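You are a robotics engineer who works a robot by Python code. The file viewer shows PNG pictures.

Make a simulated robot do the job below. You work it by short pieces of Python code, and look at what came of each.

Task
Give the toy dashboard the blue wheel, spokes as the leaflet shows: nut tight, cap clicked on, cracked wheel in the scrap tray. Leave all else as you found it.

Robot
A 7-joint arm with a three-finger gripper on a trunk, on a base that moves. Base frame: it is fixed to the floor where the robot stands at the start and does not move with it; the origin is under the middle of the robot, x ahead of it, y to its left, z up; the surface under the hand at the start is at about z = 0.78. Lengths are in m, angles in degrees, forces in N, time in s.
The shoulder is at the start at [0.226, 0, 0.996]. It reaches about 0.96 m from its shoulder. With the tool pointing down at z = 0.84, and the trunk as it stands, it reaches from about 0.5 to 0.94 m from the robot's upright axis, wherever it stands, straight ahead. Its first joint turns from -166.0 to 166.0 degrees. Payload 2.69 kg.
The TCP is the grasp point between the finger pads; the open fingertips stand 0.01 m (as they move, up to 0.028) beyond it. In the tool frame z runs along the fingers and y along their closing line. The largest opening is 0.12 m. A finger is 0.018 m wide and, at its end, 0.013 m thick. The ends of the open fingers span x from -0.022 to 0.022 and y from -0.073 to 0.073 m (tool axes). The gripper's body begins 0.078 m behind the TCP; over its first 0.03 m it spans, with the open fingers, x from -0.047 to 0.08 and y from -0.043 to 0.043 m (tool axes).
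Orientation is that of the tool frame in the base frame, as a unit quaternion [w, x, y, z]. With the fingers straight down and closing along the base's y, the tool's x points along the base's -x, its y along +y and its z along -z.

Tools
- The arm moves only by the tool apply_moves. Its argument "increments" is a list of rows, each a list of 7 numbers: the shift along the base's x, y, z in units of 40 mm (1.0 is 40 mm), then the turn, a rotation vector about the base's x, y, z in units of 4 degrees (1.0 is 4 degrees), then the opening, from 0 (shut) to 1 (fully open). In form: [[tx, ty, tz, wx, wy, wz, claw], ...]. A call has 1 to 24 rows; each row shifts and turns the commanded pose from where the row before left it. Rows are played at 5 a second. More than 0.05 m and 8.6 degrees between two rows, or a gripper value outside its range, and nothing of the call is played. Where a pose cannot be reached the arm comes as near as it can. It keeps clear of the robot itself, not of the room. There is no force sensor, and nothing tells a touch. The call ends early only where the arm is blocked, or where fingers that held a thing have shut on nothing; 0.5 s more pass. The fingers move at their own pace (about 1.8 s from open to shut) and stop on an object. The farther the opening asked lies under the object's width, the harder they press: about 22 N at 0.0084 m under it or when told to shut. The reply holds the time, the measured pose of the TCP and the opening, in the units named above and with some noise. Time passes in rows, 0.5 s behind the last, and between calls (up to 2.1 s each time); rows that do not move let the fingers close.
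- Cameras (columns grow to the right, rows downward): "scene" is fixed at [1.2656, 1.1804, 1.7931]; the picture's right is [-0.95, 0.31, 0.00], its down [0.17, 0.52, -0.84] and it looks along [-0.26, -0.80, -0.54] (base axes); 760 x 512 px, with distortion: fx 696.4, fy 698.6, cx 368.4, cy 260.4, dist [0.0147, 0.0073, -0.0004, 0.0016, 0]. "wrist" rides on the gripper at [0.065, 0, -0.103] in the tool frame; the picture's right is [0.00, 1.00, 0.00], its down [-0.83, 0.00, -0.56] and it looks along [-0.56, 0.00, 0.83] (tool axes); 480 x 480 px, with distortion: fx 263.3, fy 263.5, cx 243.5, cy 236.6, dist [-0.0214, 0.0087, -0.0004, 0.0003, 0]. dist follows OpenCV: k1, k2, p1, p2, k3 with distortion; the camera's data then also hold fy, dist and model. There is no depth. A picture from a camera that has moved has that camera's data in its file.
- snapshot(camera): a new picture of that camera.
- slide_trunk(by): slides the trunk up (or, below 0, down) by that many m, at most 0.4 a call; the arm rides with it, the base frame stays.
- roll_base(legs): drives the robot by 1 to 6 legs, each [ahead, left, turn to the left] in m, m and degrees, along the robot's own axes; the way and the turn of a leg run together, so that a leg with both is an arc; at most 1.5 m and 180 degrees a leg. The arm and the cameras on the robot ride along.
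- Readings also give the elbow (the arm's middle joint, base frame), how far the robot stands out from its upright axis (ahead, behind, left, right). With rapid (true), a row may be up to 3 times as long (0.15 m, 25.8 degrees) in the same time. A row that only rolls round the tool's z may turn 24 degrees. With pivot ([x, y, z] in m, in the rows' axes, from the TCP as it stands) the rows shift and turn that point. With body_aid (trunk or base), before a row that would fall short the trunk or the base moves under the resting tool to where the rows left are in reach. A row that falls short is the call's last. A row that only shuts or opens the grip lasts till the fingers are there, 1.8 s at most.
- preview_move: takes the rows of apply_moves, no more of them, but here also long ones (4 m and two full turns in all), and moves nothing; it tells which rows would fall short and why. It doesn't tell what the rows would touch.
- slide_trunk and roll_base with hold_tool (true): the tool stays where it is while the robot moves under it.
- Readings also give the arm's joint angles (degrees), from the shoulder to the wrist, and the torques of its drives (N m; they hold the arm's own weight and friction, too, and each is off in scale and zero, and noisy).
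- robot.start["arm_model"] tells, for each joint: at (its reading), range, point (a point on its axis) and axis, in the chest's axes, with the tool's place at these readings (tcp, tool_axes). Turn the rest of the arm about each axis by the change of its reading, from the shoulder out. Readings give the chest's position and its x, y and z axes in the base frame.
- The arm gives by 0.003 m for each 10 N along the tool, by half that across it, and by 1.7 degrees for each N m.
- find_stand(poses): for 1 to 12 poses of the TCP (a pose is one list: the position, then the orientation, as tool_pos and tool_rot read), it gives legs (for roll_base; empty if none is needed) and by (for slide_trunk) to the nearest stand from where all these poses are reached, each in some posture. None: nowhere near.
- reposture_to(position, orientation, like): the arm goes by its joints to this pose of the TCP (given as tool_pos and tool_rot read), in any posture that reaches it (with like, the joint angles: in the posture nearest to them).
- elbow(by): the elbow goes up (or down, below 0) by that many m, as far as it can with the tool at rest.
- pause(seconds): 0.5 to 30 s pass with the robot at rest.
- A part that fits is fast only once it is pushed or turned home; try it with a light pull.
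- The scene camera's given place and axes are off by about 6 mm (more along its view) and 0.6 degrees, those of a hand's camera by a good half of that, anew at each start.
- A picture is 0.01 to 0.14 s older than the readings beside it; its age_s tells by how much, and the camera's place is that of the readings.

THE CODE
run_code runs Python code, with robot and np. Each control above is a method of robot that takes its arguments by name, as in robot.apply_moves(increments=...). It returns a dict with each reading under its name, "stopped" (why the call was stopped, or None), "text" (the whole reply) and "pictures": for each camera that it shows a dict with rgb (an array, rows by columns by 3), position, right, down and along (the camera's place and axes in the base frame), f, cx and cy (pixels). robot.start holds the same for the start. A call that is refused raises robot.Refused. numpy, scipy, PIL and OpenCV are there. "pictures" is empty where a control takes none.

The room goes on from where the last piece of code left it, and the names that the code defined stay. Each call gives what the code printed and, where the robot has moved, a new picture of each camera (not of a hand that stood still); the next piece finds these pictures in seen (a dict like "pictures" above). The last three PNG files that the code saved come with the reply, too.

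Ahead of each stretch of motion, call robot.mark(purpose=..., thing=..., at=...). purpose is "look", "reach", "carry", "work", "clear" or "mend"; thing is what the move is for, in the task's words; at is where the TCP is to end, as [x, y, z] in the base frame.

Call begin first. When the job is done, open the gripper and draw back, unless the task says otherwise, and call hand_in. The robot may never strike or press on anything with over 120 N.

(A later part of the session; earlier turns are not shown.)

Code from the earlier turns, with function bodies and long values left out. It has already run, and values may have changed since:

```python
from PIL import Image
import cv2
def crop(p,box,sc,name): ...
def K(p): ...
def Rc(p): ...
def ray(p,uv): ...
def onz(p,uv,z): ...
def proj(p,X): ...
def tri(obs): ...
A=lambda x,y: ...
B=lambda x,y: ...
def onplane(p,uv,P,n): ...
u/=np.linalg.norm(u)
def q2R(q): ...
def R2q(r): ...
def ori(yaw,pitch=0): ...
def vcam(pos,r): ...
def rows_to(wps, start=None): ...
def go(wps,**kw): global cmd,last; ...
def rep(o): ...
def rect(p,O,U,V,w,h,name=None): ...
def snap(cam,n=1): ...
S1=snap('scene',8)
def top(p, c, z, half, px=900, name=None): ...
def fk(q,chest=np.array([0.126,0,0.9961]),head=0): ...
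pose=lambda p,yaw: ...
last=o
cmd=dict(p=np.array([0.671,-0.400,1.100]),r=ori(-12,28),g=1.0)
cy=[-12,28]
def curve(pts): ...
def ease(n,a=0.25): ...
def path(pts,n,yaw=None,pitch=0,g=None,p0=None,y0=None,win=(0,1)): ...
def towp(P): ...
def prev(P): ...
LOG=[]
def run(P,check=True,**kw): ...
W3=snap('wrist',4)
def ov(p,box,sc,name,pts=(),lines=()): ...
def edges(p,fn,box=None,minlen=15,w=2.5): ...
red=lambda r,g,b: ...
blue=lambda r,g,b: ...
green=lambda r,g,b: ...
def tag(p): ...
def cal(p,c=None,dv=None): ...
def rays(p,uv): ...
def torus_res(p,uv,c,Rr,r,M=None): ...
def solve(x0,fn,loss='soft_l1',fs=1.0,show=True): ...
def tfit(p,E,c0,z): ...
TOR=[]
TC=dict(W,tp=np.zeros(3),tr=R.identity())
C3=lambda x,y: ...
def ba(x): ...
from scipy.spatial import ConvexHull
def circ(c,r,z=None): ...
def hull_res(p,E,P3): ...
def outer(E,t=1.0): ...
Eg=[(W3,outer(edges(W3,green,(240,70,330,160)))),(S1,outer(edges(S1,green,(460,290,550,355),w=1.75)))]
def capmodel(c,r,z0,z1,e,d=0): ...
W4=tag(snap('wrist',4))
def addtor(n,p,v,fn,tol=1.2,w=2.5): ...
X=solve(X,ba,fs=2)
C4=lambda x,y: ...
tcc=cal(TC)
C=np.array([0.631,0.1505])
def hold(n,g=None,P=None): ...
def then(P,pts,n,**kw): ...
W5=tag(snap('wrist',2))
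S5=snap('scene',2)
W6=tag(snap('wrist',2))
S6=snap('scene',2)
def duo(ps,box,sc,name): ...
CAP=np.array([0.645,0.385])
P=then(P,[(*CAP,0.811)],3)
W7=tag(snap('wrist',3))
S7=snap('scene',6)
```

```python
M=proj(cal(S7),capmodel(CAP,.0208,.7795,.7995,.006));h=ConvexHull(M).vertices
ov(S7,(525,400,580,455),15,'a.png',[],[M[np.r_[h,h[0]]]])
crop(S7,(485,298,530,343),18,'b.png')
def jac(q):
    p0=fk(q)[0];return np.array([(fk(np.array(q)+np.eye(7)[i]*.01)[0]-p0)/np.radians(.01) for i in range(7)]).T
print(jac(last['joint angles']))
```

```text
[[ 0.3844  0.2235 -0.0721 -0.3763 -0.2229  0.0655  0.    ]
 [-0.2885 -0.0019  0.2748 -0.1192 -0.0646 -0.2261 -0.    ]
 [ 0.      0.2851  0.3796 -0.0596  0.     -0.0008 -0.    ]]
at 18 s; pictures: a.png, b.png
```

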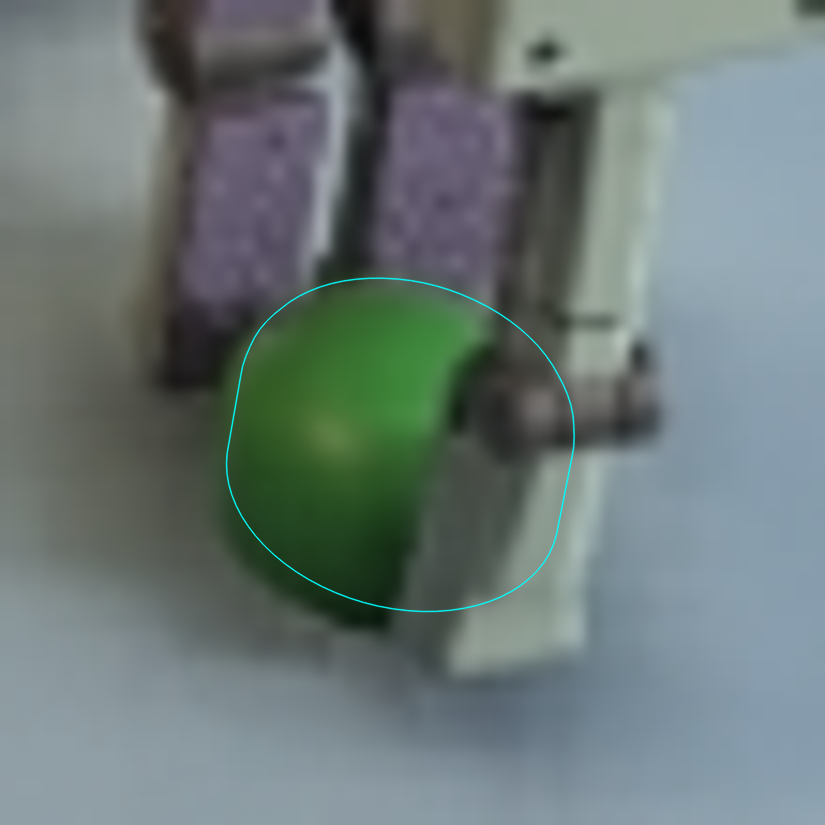

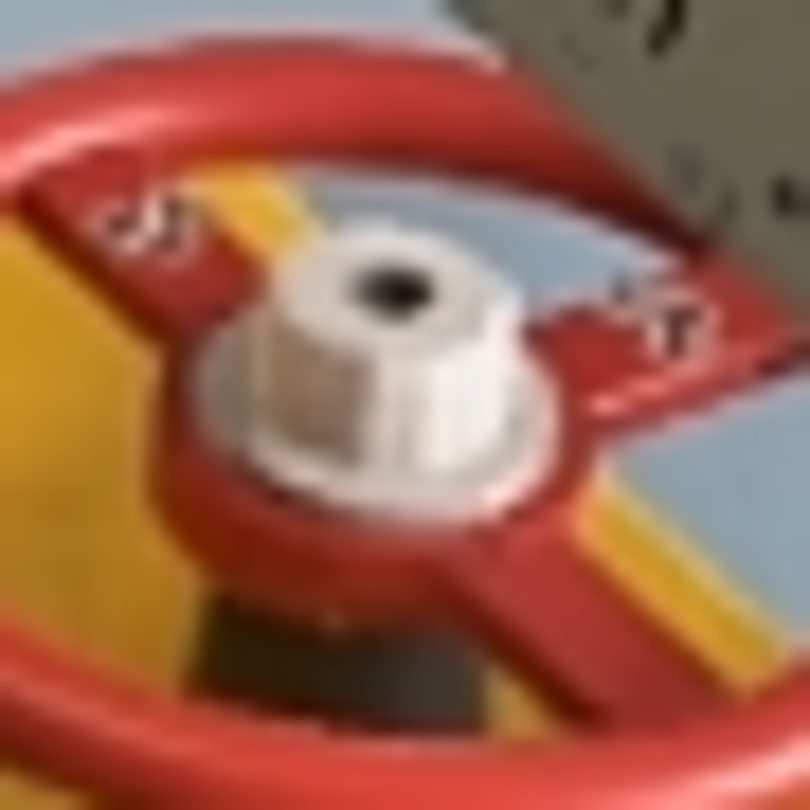

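```python
robot.mark(purpose='clear',thing='cap',at=[*CAP,0.811])
run(hold(1,0.054/.12))
W8=tag(snap('wrist',3))
robot.mark(purpose='reach',thing='nut',at=[*C,0.911])
run(path([(*CAP,0.95),(0.635,0.24,0.965),(*C,0.96),(*C,0.938)],12,yaw=-245,win=(.25,1)))
W9=tag(snap('wrist',4));S9=snap('scene',6)
duo([W7,W8],(170,130,320,280),4,'a.png');crop(W9,(180,120,310,250),7,'b.png');top(cal(W9),C,0.895,0.035,700,'c.png');
```

```text
t 18.7 stopped None pos [0.6462, 0.385, 0.8124] err mm [1.2 0.  1.4] rot err [ 0.22 -0.12 -0.39] gap 0.0544
  q [0.4, 101.2, -96.4, 108.0, -81.3, 80.4, 111.7] tau [-0.83, 15.9, 11.7, -1.53, 0.28, 0.08, -0.14] elbow [0.7103, 0.0331, 1.1012]
t 21.7 stopped None pos [0.6308, 0.1505, 0.939] err mm [-0.2  0.   1. ] rot err [ 0.07 -0.32 -0.35] gap 0.0544
  q [44.9, 110.4, -71.4, 134.8, -63.1, 87.9, 158.4] tau [-0.31, 11.15, 9.2, -3.83, 0.32, 0.2, -0.24] elbow [0.6143, -0.2111, 1.1732]
at 22 s; pictures: scene, wrist, a.png, b.png, c.png
```

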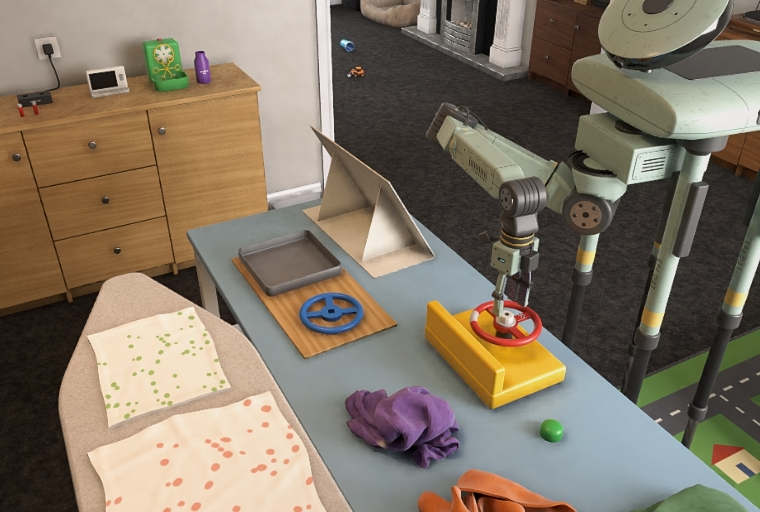

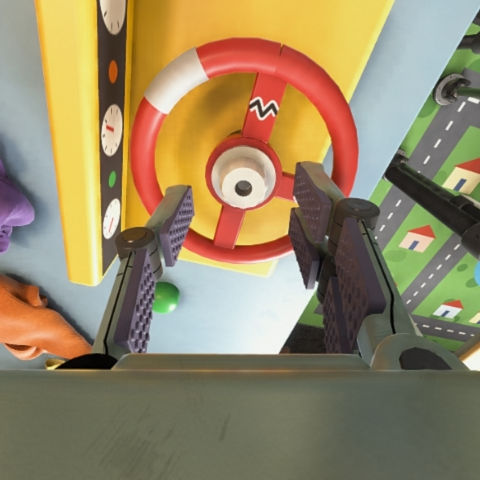

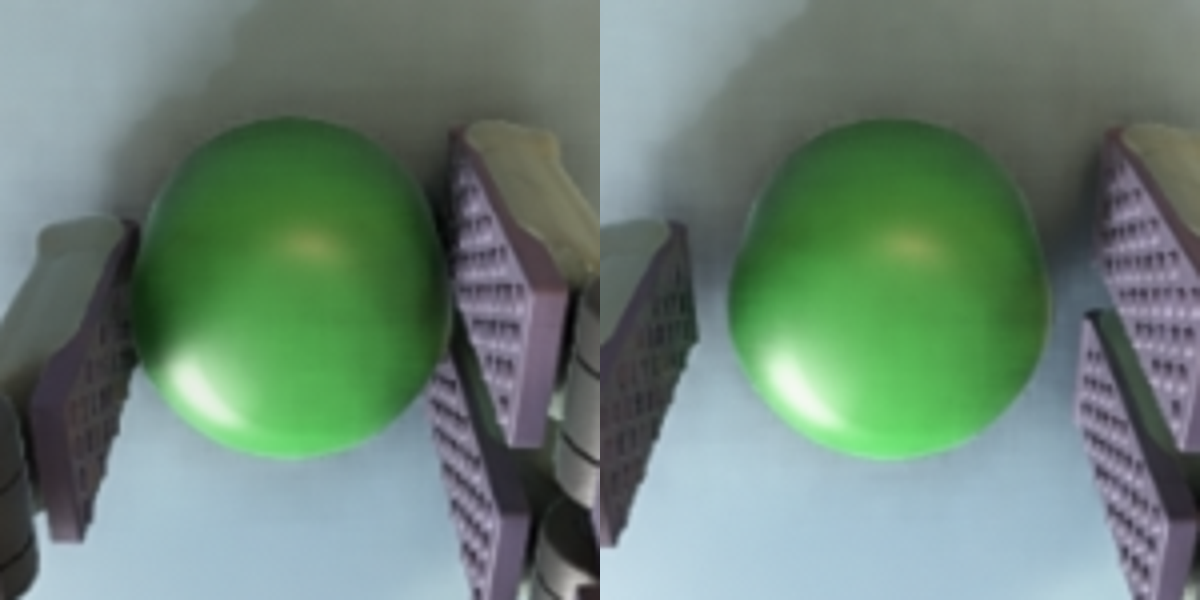

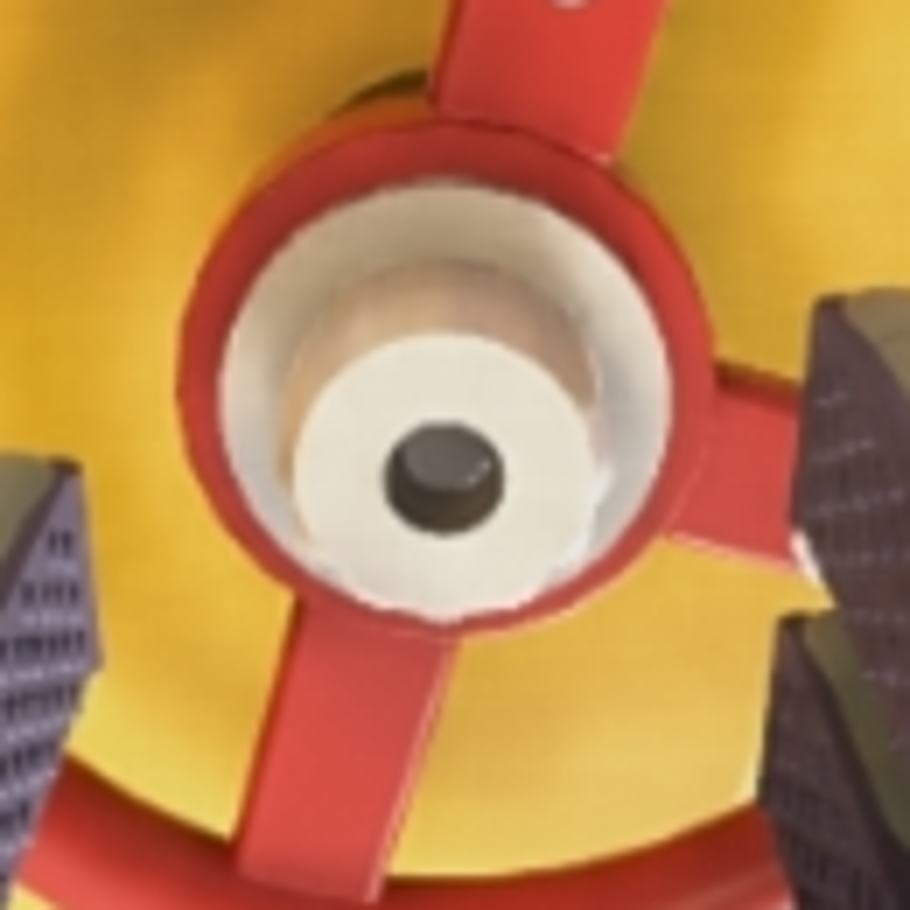

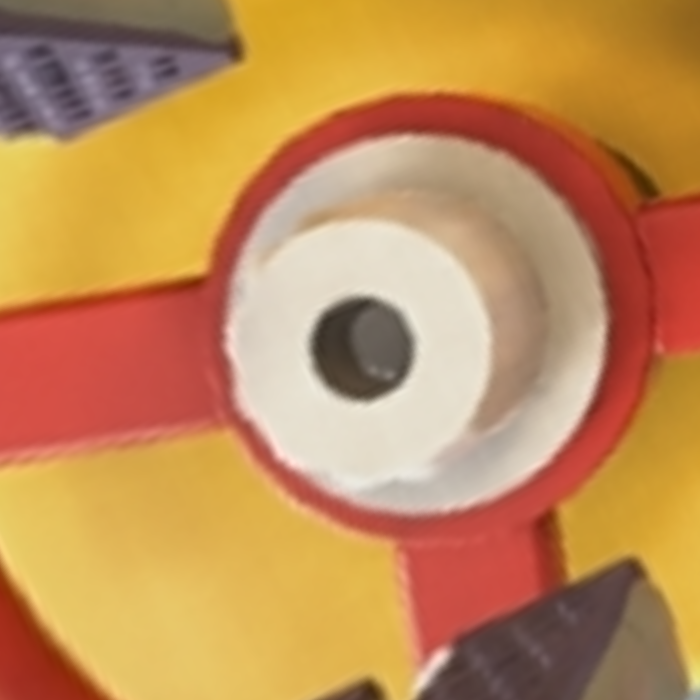

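```python
addtor('red',W9,'v9',red)
def pr(X,ks): print({k:X[k] for k in ks})
X=solve(X,ba,fs=2,show=False);CAL=dict(w=X['w'],s=X['s']);pr(X,['w','red','blue','R','v3','v4','v9'])
C9=lambda x,y:(180+x/7-.5,120+y/7-.5)
def onaxis(p,uv,c):
    d=ray(p,uv);o=p['position'];t=np.dot(np.array(c[:2])-o[:2],d[:2])/np.dot(d[:2],d[:2]);return o+t*d
w=cal(W9,None,X['v9'])
for n,(a,b) in dict(hole=(C9(445,422),C9(445,535)),stud=(C9(445,387),C9(445,494)),flange=(C9(445,183),C9(445,611)),hub=(C9(445,120),C9(445,637))).items():
    for z in np.arange(.87,.9,.0001):
        m=(onz(w,a,z)+onz(w,b,z))/2
        if np.dot(m[:2]-X['red'][:2],w['along'][:2])<0: print(n,m,np.linalg.norm(onz(w,a,z)-onz(w,b,z)));break
print(onz(w,C9(220,395),.879),onz(w,C9(672,395),.879),onz(w,C9(445,183),.879))
print(np.mean([np.array(o['tool_pos'])-p for p,y,o in LOG],0))
```

```text
{'c': array([0.6306, 0.15  ]), 'R': array([0.0682]), 'r': array([0.0078])} 0.7494577006507592
{'w': array([ 0.0178,  0.9732, -2.7008,  0.1806, -0.0532,  0.0204]), 'red': array([0.6311, 0.1502, 0.8706]), 'blue': array([ 0.9509, -0.1021,  0.7926]), 'R': array([0.0681, 0.0077, 0.0071]), 'v3': array([-0.2797,  0.1889,  0.2698, -0.0149,  0.0528, -0.0395]), 'v4': array([ 0.0064, -0.3588,  0.1042, -0.0666,  0.0058, -0.    ]), 'v9': array([ 0.3453,  0.078 , -0.1793,  0.0858, -0.0087,  0.0001])}
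hole [0.6311 0.1502 0.8927] 0.010602293876834002
stud [0.6311 0.1502 0.884 ] 0.010366886157434524
flange [0.6312 0.1503 0.8765] 0.042442412035210625
hub [0.6312 0.1503 0.8733] 0.05176496099571822
[0.6512 0.1569 0.879 ] [0.6131 0.139  0.879 ] [0.6404 0.1304 0.879 ]
[0.0008 0.     0.001 ]
at 22 s; pictures: none, as the robot has not moved
```

```python
C=np.array([0.6311,0.1503])
robot.mark(purpose='reach',thing='nut',at=[*C,0.9095])
P=path([(*C,0.9095)],4,yaw=-250,g=0.04/.12);run(P+hold(1,0,P))
W10=tag(snap('wrist',3));S10=snap('scene',3)
robot.mark(purpose='work',thing='nut',at=[*C,0.911])
def turn(yaw,dz,step=20):
    n=int(np.ceil(abs(yaw-cy[0])/step));return [(cmd['p']+[0,0,dz*(i+1)/n],cy[0]+(yaw-cy[0])*(i+1)/n,0,None) for i in range(n)]
try: print(prev(turn(-120,0.0015)))
except Exception as e: print(e)
try: print(prev(turn(-120,0.0)))
except Exception as e: print(e)
crop(W10,(170,120,320,270),6,'a.png')
```

```text
t 23.6 stopped None pos [0.6327, 0.1506, 0.9102] err mm [1.6 0.3 0.7] rot err [-0.13 -0.19 -0.05] gap 0.0282
  q [44.3, 109.4, -76.1, 136.7, -67.0, 85.1, 163.9] tau [-0.7, 11.53, 8.98, -3.32, 0.39, 0.17, -0.16] elbow [0.6199, -0.2093, 1.1629]
every row is in reach
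every row is in reach
at 24 s; pictures: scene, wrist, a.png
```

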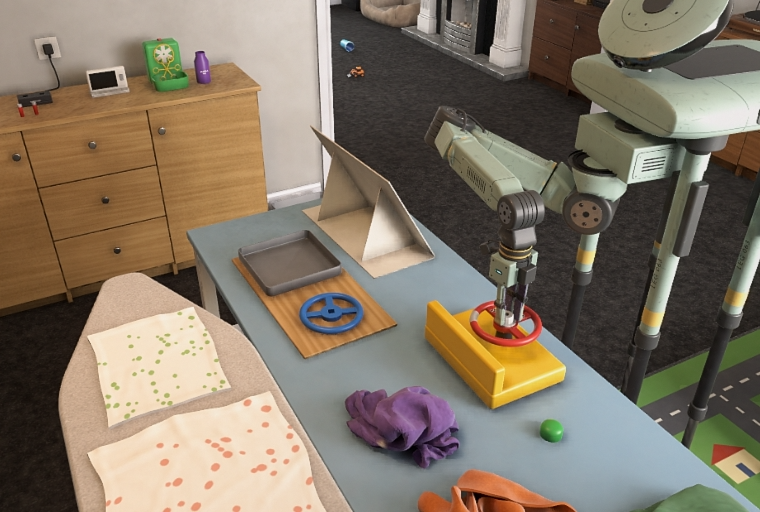

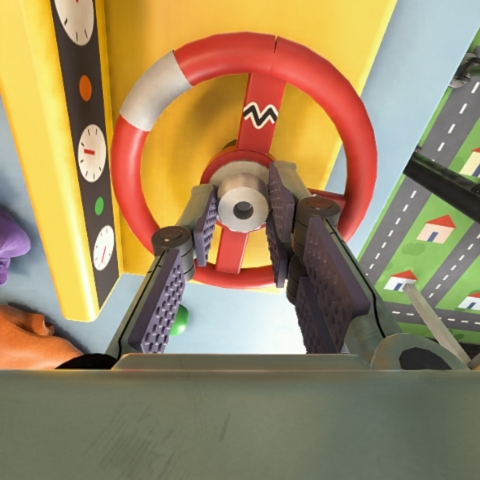

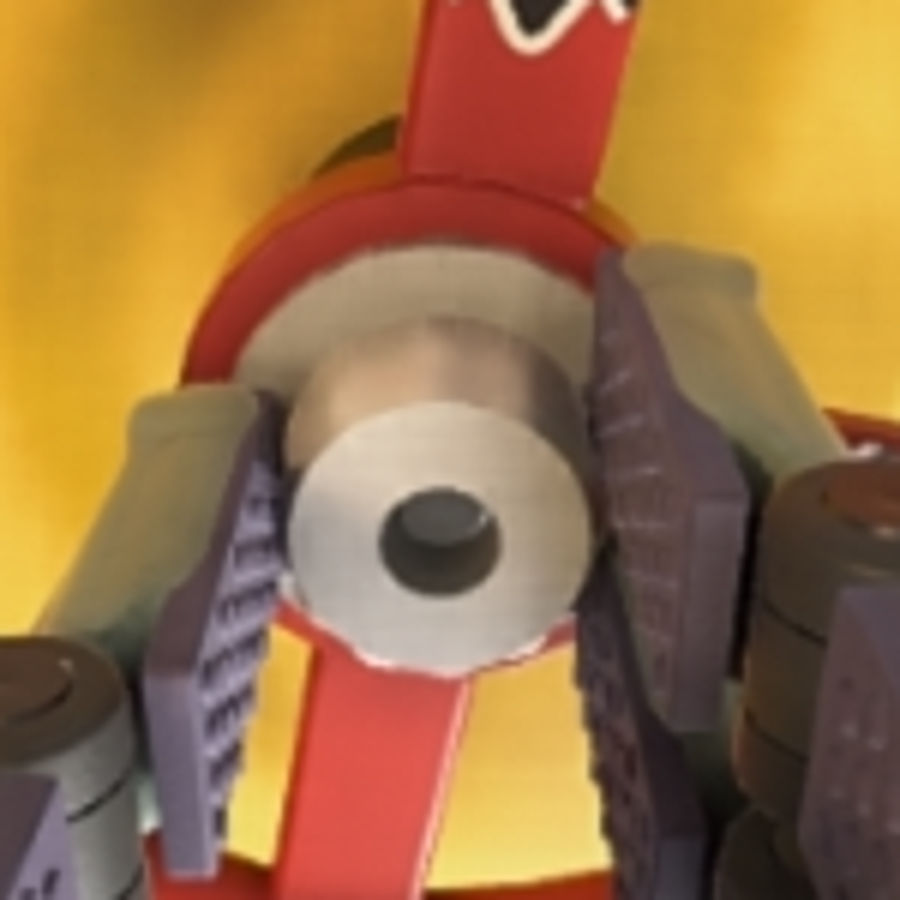

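```python
def spin(yaw,dz,step=16):
    try: return run(turn(yaw,dz,step))
    except robot.Refused as e:
        print('refused:',e); return run(turn(yaw,dz,8.5))
spin(-90,0.0015)
W11=tag(snap('wrist',3));S11=snap('scene',3)
def wheelpos(p,fn,c0,tol=3):
    pp=cal(p);E=edges(p,fn);E=E[abs(torus_res(pp,E,np.array(c0),X['R'][0],X['R'][1]))<tol];x=dict(c=c0)
    for fs in (1.5,.4): x=solve(x,lambda x:[torus_res(pp,E,x['c'],X['R'][0],X['R'][1])],'cauchy',fs,False)
    return x['c']
for p in (W5,W6,W9,W10,W11): print(wheelpos(p,red,X['red']))
duo([W10,W11],(195,135,295,245),6,'a.png');duo([S10,S11],(420,250,580,415),4,'b.png')
```

```text
t 26.0 stopped None pos [0.6324, 0.1498, 0.9103] err mm [ 1.3 -0.5 -0.7] rot err [-0.    0.32 -0.08] gap 0.0282
  q [40.9, 97.6, -71.9, 136.4, -71.2, 96.6, 7.8] tau [0.17, 12.25, 9.4, -3.44, -0.16, 0.39, -0.23] elbow [0.6485, -0.2104, 1.0934]
[0.6314 0.1511 0.871 ]
[0.6307 0.1504 0.8704]
[0.6307 0.15   0.8707]
[0.6309 0.1499 0.8711]
[0.6316 0.1506 0.8718]
at 26 s; pictures: scene, wrist, a.png, b.png
```

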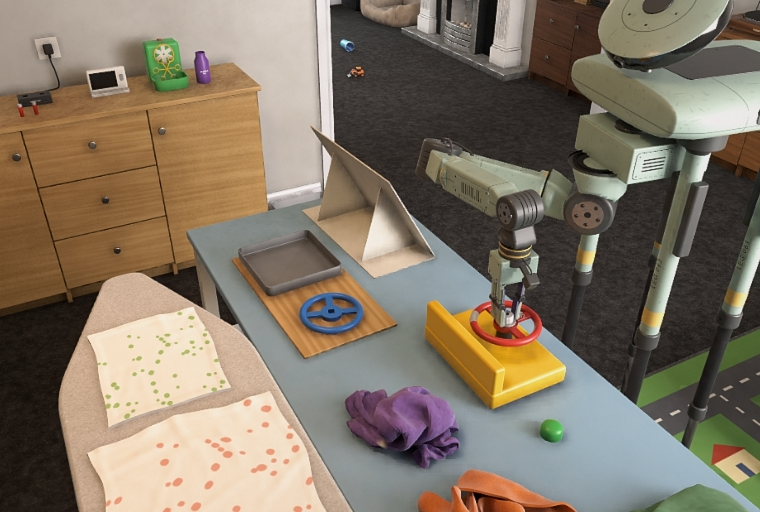

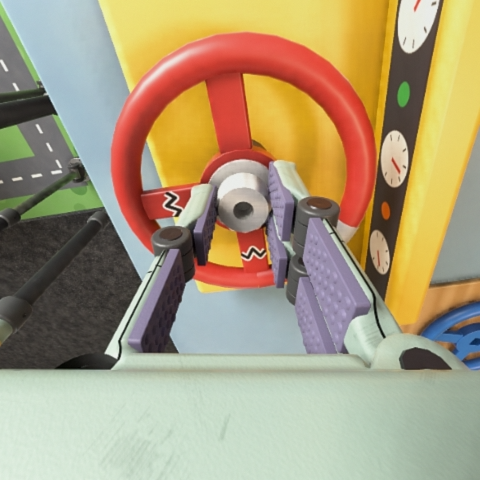

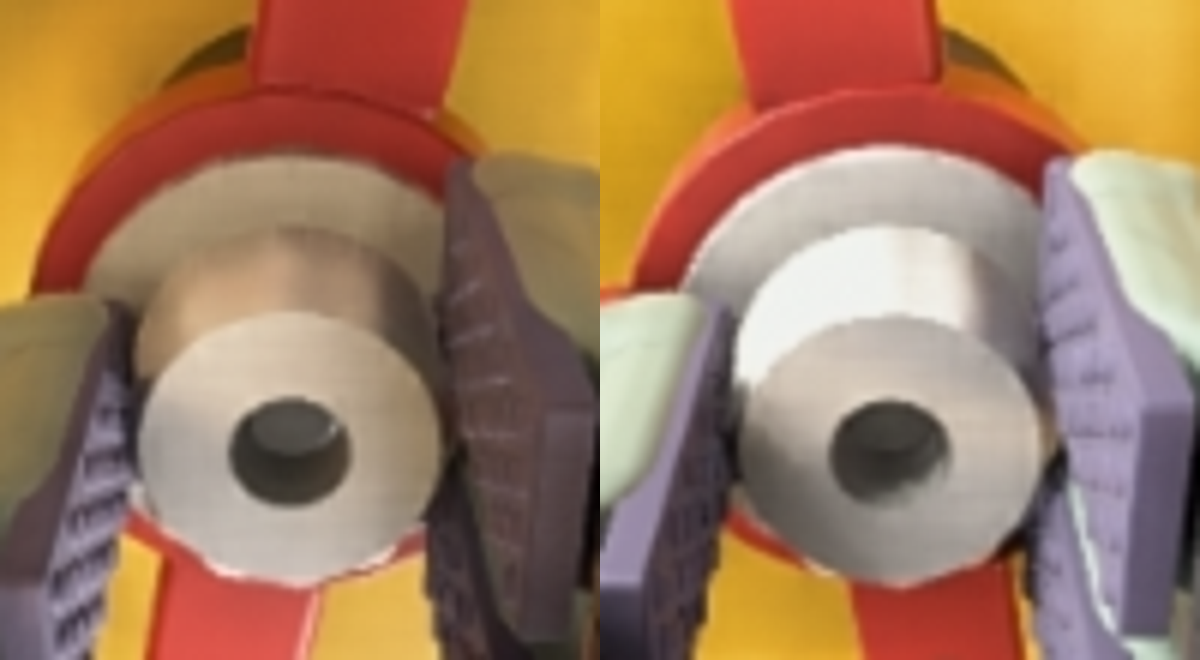

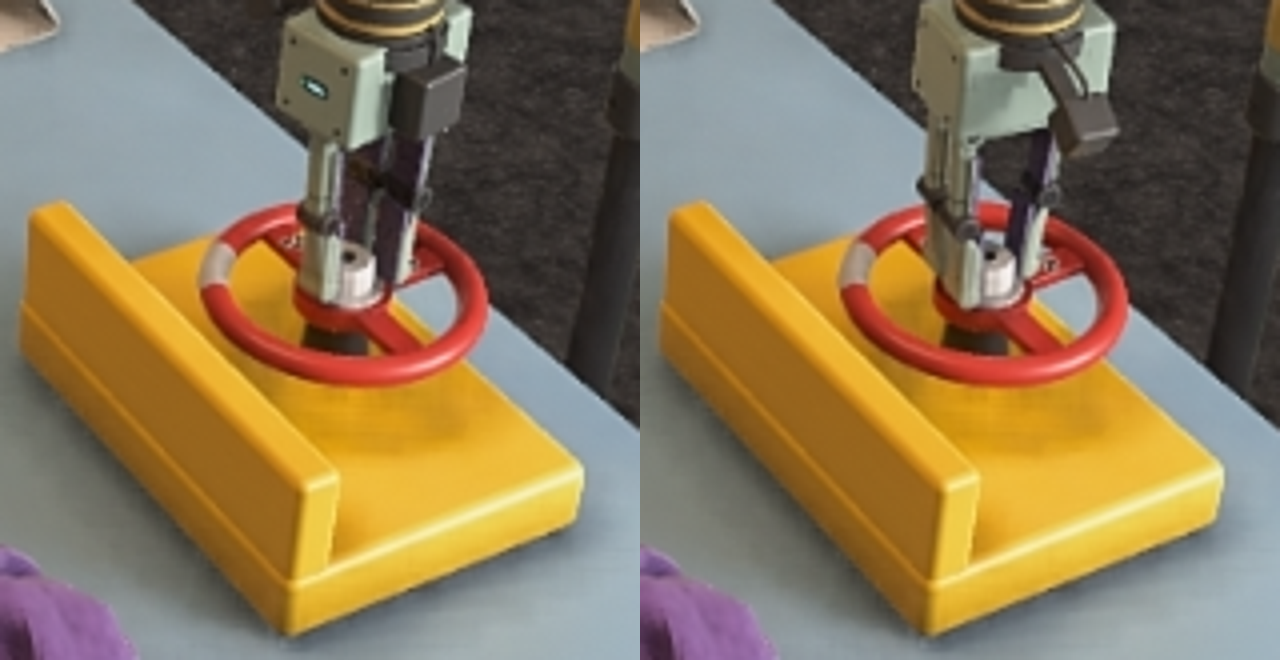

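```python
LA=X['l2'];LB=X['l4']+0.42*u; LB[2]=1.045; LC=X['l4'];print(LB)
def segd(p,a,b):
    t=np.clip(np.dot(p-a,b-a)/np.dot(b-a,b-a),0,1);return np.linalg.norm(a+t*(b-a)-p)
def eclear(): e=np.array(last['elbow']);return min(segd(e,LA,LB),segd(e,LB,LC))
print(eclear())
robot.mark(purpose='work',thing='nut',at=[*C,0.9125])
spin(-10,0.0007);print(eclear())
if eclear()>0.115:
    spin(78,0.0008);print(eclear())
W12=tag(snap('wrist',3));S12=snap('scene',3)
print(wheelpos(W12,red,X['red']))
duo([W10,W12],(195,135,295,245),6,'a.png');duo([S10,S12],(420,250,580,415),4,'b.png')
```

```text
[ 0.7622 -0.2335  1.045 ]
0.12537265538463174
t 27.4 stopped None pos [0.6329, 0.1495, 0.9107] err mm [ 1.8 -0.8 -1. ] rot err [-0.22  0.13 -0.21] gap 0.0282
  q [40.6, 97.4, -71.8, 136.4, -71.4, 97.2, -71.7] tau [-0.06, 11.74, 10.49, -2.59, 0.09, 0.15, -0.18] elbow [0.6501, -0.2059, 1.091]
0.12386139924945
t 29.0 stopped None pos [0.6313, 0.1492, 0.9121] err mm [ 0.2 -1.1 -0.4] rot err [-0.03 -0.32 -0.09] gap 0.0282
  q [39.1, 92.7, -69.9, 136.6, -73.5, 101.7, -158.2] tau [-0.87, 12.21, 10.0, -2.64, 0.11, 0.18, -0.18] elbow [0.6557, -0.2006, 1.0648]
0.10921542267080529
[0.6306 0.1501 0.8727]
at 29 s; pictures: scene, wrist, a.png, b.png
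```

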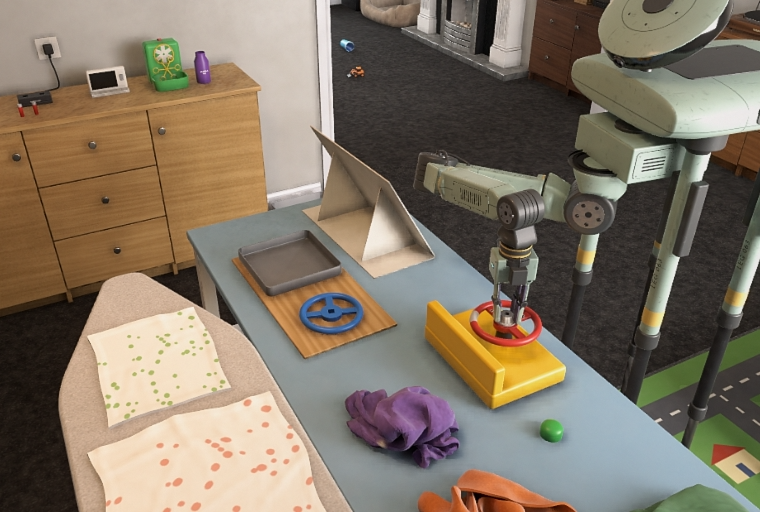

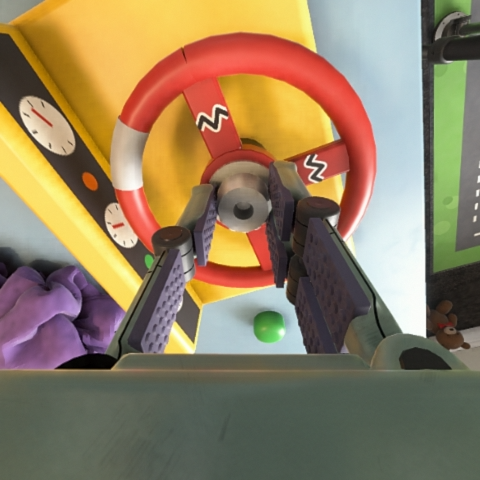

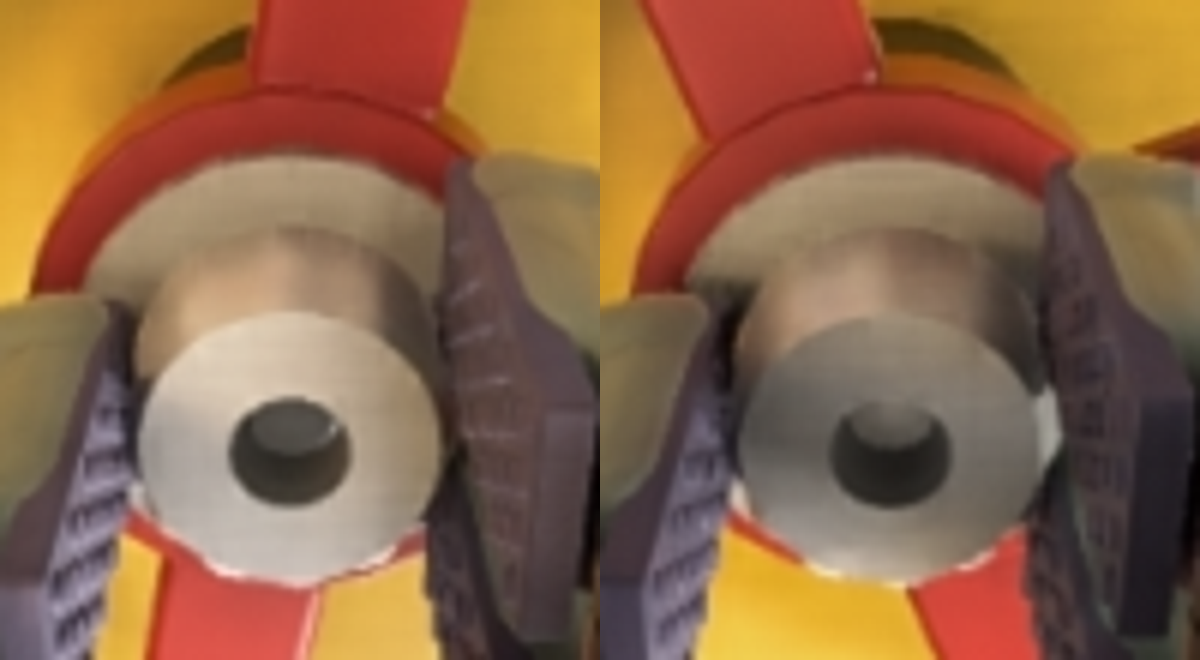

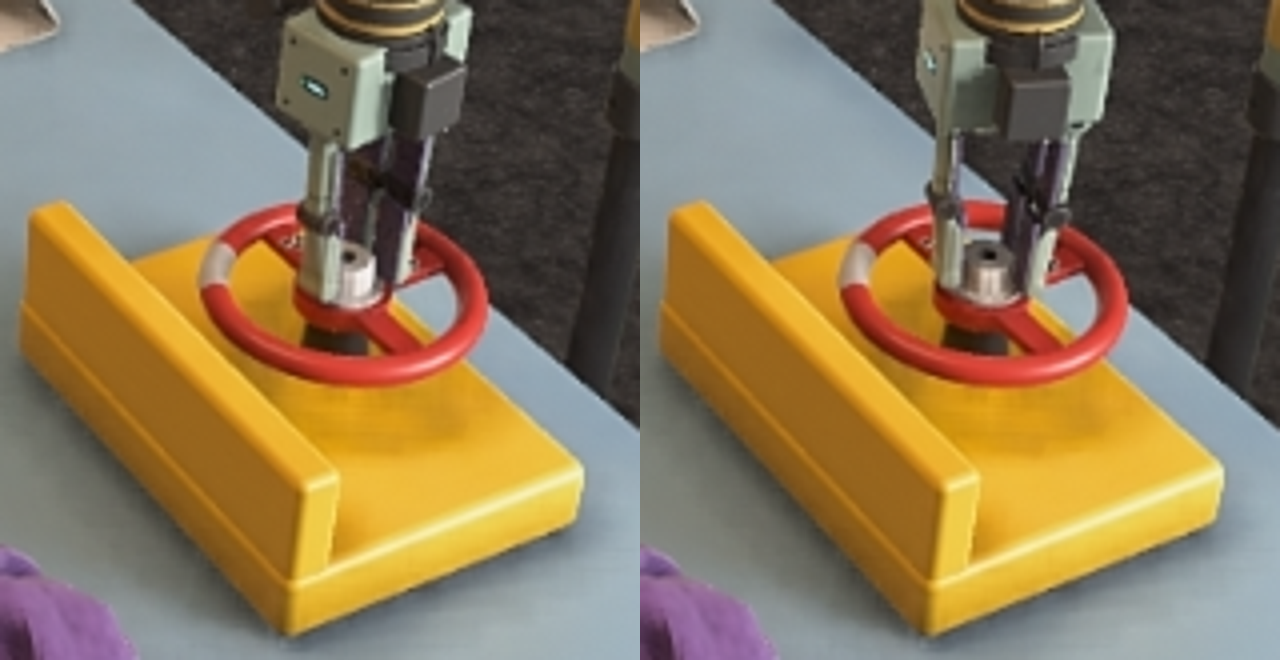

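```python
def regrip(yaw,z):
    P=hold(1,0.037/.12)+turn(yaw,z-cmd['p'][2],23.5);P=[(p,y,t,0.037/.12) for p,y,t,g in P]
    return run(P+hold(1,None,P)+hold(1,0,P))
robot.mark(purpose='work',thing='nut',at=[*C,0.914])
regrip(-250,0.911)
W13=tag(snap('wrist',2));z0=wheelpos(W13,red,X['red']);print(z0)
for yaw,dz in [(-145,0.002),(-40,0.0005),(65,0.0005)]:
    spin(yaw,dz,18);W14=tag(snap('wrist',2));z=wheelpos(W14,red,X['red']);print(z,eclear())
    if z[2]-z0[2]<0.0003: print('seems free');break
S14=snap('scene',3)
duo([W13,W14],(195,135,295,245),6,'a.png');duo([S10,S14],(420,250,580,415),4,'b.png')
```

```text
t 34.2 stopped None pos [0.6323, 0.15, 0.9112] err mm [ 1.2 -0.3  0.2] rot err [ 0.02 -0.57 -0.37] gap 0.0282
  q [45.0, 111.7, -76.5, 136.8, -66.0, 83.1, 163.3] tau [-1.84, 10.81, 9.25, -2.48, 0.78, -0.14, -0.15] elbow [0.6155, -0.2094, 1.1731]
[0.6306 0.1507 0.872 ]
t 35.8 stopped None pos [0.6306, 0.1505, 0.9117] err mm [-0.5  0.2 -1.3] rot err [ 0.18 -0.18 -0.2 ] gap 0.0282
  q [40.7, 96.6, -71.4, 136.8, -71.9, 97.5, 63.6] tau [-1.01, 12.25, 11.53, -2.89, 0.18, 0.08, -0.18] elbow [0.6499, -0.2058, 1.0857]
[0.6308 0.1498 0.8733] 0.12171393638277136
t 37.4 stopped None pos [0.63, 0.1491, 0.9125] err mm [-1.1 -1.2 -1. ] rot err [-0.1   0.4   0.01] gap 0.0282
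  q [40.6, 96.6, -71.3, 136.4, -71.3, 97.8, -41.6] tau [-0.53, 12.93, 11.27, -3.83, 0.07, 0.11, -0.23] elbow [0.6485, -0.2068, 1.0892]
[0.6317 0.1502 0.8735] 0.12424313275531326
t 39.0 stopped None pos [0.6305, 0.1491, 0.9129] err mm [-0.6 -1.2 -1.1] rot err [-0.54  0.2  -0.16] gap 0.0282
  q [40.3, 97.0, -71.3, 136.4, -71.4, 98.0, -146.4] tau [-1.31, 12.89, 11.44, -3.78, -0.16, -0.49, -0.17] elbow [0.6509, -0.2036, 1.0859]
[0.6311 0.151  0.8736] 0.12148755870423905
at 39 s; pictures: scene, wrist, a.png, b.png
```

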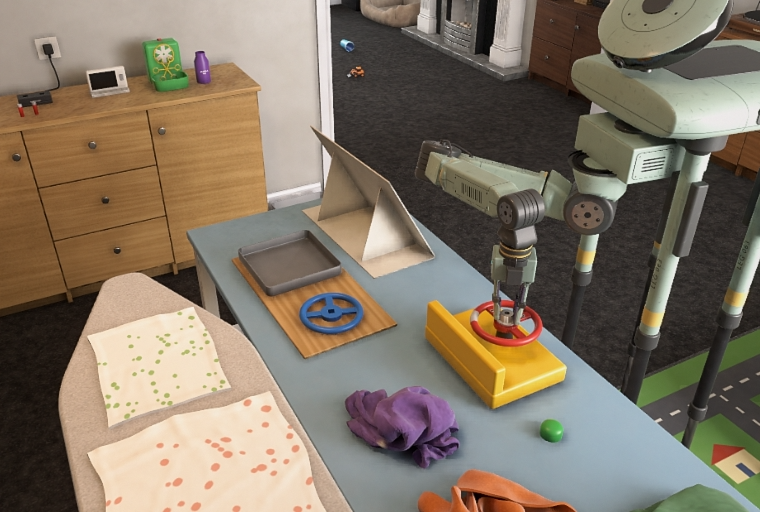

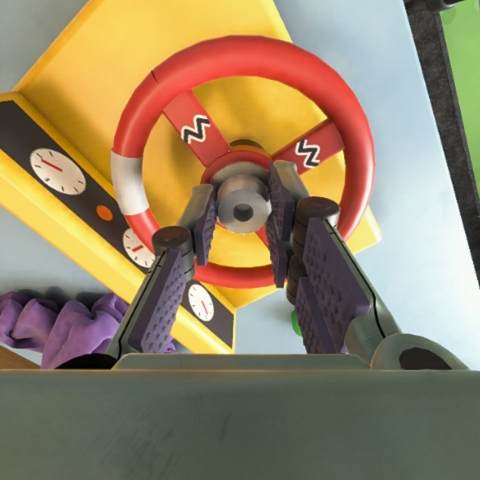

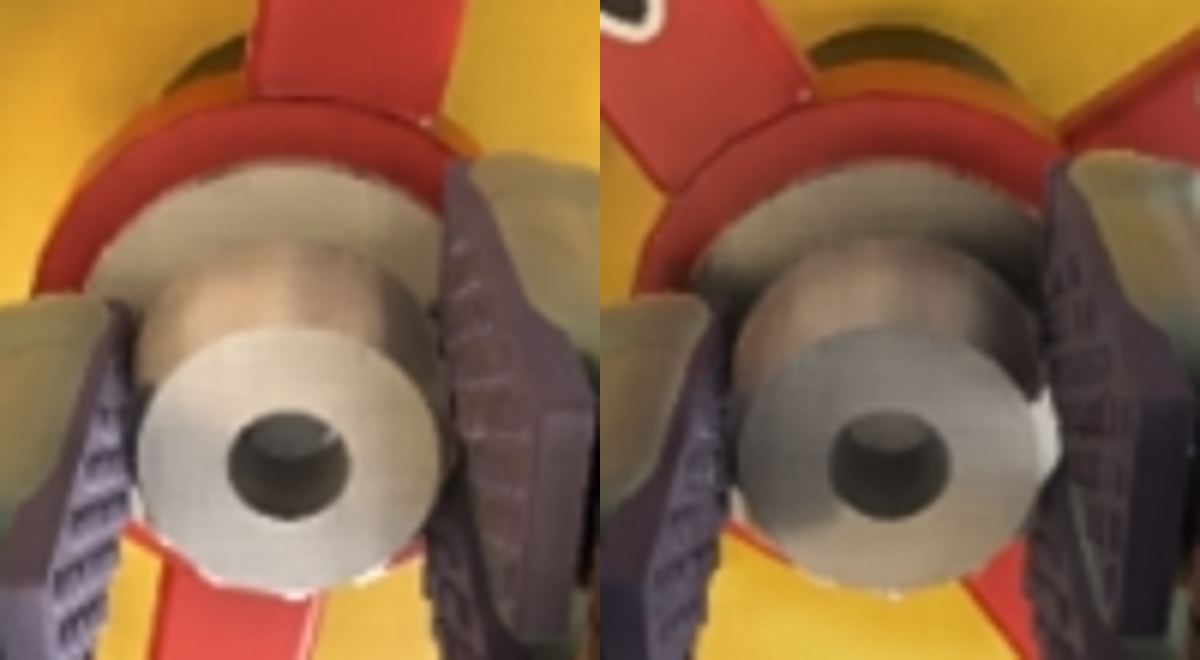

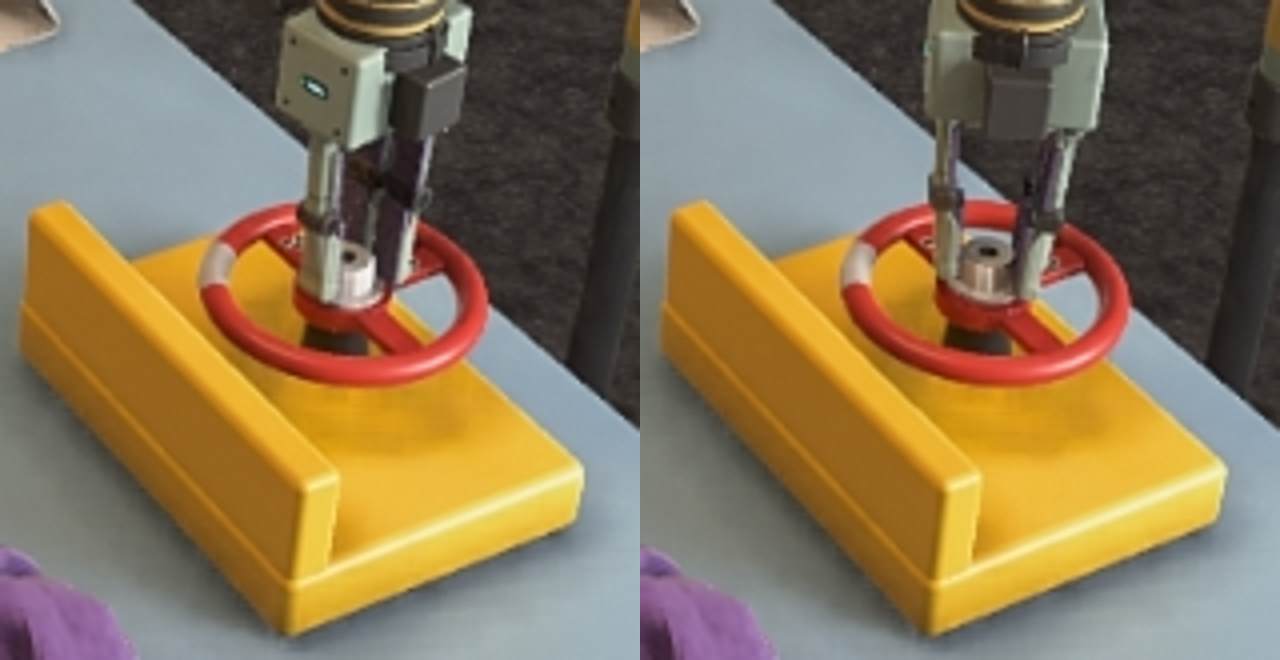

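```python
def shift(pa,pb,box):
    g=lambda p:cv2.cvtColor(np.asarray(p['rgb']).astype(np.uint8),cv2.COLOR_RGB2GRAY)[box[1]:box[3],box[0]:box[2]].astype(np.float32)
    Wm=np.eye(2,3,dtype=np.float32)
    cc,Wm=cv2.findTransformECC(g(pa),g(pb),Wm,cv2.MOTION_TRANSLATION,(3,100,1e-5),None,3);return np.round(Wm[:,2],2)
BX=dict(nearcorner=(478,365,512,412),front=(545,358,572,388),far=(420,296,446,345),rim=(470,330,545,350),leaf=(305,120,345,175),ref=(290,330,330,362))
for p in (S9,S10,S11,S12,S14): print({k:shift(S1,p,b).tolist() for k,b in BX.items()}.__repr__()[:0],[ (k,shift(S1,p,b)) for k,b in BX.items()])
```

```text
[('nearcorner', array([-0.  ,  0.01], dtype=float32)), ('front', array([-0.15,  0.32], dtype=float32)), ('far', array([0.1 , 0.17], dtype=float32)), ('rim', array([ 0.02, -0.03], dtype=float32)), ('leaf', array([-0.03, -0.06], dtype=float32)), ('ref', array([0.01, 0.02], dtype=float32))]
 [('nearcorner', array([0.01, 0.  ], dtype=float32)), ('front', array([-0.15,  0.32], dtype=float32)), ('far', array([0.43, 0.53], dtype=float32)), ('rim', array([ 0.03, -0.01], dtype=float32)), ('leaf', array([-0.04, -0.1 ], dtype=float32)), ('ref', array([0.02, 0.  ], dtype=float32))]
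 [('nearcorner', array([0.  , 0.01], dtype=float32)), ('front', array([-0.11,  0.27], dtype=float32)), ('far', array([0.49, 0.6 ], dtype=float32)), ('rim', array([-0.02, -0.03], dtype=float32)), ('leaf', array([-0.02, -0.06], dtype=float32)), ('ref', array([0.01, 0.  ], dtype=float32))]
 [('nearcorner', array([-0.01,  0.02], dtype=float32)), ('front', array([-0.18,  0.36], dtype=float32)), ('far', array([0.19, 0.26], dtype=float32)), ('rim', array([ 0.02, -0.04], dtype=float32)), ('leaf', array([-0.02, -0.08], dtype=float32)), ('ref', array([0.01, 0.  ], dtype=float32))]
 [('nearcorner', array([ 0.54, -0.01], dtype=float32)), ('front', array([0.27, 0.08], dtype=float32)), ('far', array([0.64, 0.49], dtype=float32)), ('rim', array([ 0.27, -0.18], dtype=float32)), ('leaf', array([-0.02, -0.07], dtype=float32)), ('ref', array([0.01, 0.  ], dtype=float32))]
at 39 s; pictures: none, as the robot has not moved
```

```python
def regrip(yaw,z,fn=red):
    P=hold(1,0.037/.12)+turn(yaw,z-cmd['p'][2],23.5);P=[(p,y,t,0.037/.12) for p,y,t,g in P]
    run(P);a=wheelpos(tag(snap('wrist',2)),fn,X['red']);print('open',a)
    run(hold(1,0));return a
robot.mark(purpose='work',thing='nut',at=[*C,0.915])
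zf=regrip(-250,0.9125)
W15=tag(snap('wrist',2));z0=wheelpos(W15,red,X['red']);print(z0)
z=z0
for yaw in [-145,-40,65]:
    dz=0.0005+np.clip(0.0012-(z[2]-zf[2]),-.001,.0012)
    spin(yaw,dz,18);W16=tag(snap('wrist',2));z=wheelpos(W16,red,X['red']);print(dz,z,eclear())
    if z[2]-zf[2]<0.0002: print('seems free');break
S16=snap('scene',3)
print([ (k,shift(S1,S16,b)) for k,b in BX.items()])
duo([W15,W16],(195,135,295,245),6,'a.png');duo([S10,S16],(420,250,580,415),4,'b.png')
```

```text
t 43.1 stopped None pos [0.6299, 0.1497, 0.9141] err mm [-1.2 -0.6  1.6] rot err [ 0.08 -0.48 -0.37] gap 0.0371
  q [45.2, 112.3, -76.4, 136.7, -65.4, 82.7, 163.1] tau [-0.6, 11.0, 8.68, -3.66, 0.22, 0.03, -0.17] elbow [0.6134, -0.2091, 1.1769]
open [0.6307 0.1504 0.8713]
t 43.9 stopped None pos [0.63, 0.1497, 0.9139] err mm [-1.1 -0.6  1.4] rot err [-0.01 -0.41 -0.37] gap 0.0283
  q [45.2, 112.3, -76.5, 136.7, -65.5, 82.7, 163.1] tau [-0.43, 10.3, 8.92, -3.79, 0.27, 0.21, -0.09] elbow [0.6134, -0.2091, 1.1769]
[0.6305 0.1503 0.8715]
t 45.5 stopped None pos [0.631, 0.1501, 0.9131] err mm [-0.1 -0.2 -0.9] rot err [ 0.29  0.21 -0.34] gap 0.0283
  q [40.8, 96.8, -71.1, 136.6, -71.4, 97.4, 63.5] tau [0.51, 12.29, 10.63, -3.98, -0.43, 0.62, -0.2] elbow [0.6488, -0.2084, 1.086]
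0.0015066053894961723 [0.6312 0.1496 0.8725] 0.12220280162569781
t 47.2 stopped None pos [0.631, 0.1488, 0.9132] err mm [-0.1 -1.5 -1.3] rot err [-0.27  0.59 -0.24] gap 0.0283
  q [40.6, 97.3, -71.3, 136.1, -70.7, 97.6, -41.7] tau [-1.9, 13.13, 10.76, -3.65, -0.58, -0.29, -0.2] elbow [0.65, -0.2074, 1.0925]
0.0005017777336596347 [0.6317 0.1507 0.8725] 0.12427837848219574
t 48.8 stopped None pos [0.6314, 0.1487, 0.9133] err mm [ 0.3 -1.6 -1.7] rot err [-0.57  0.04 -0.  ] gap 0.0283
  q [40.3, 97.1, -71.1, 136.4, -71.3, 98.2, -146.4] tau [-0.77, 12.32, 11.1, -3.79, -0.16, -0.54, -0.23] elbow [0.6485, -0.2054, 1.0905]
0.0004903947892818878 [0.6307 0.1509 0.8728] 0.12514156008540633
[('nearcorner', array([ 0.84, -0.23], dtype=float32)), ('front', array([ 0.19, -0.12], dtype=float32)), ('far', array([0.69, 0.56], dtype=float32)), ('rim', array([ 0.36, -0.39], dtype=float32)), ('leaf', array([-0.03, -0.07], dtype=float32)), ('ref', array([0.01, 0.01], dtype=float32))]
at 49 s; pictures: scene, wrist, a.png, b.png
```

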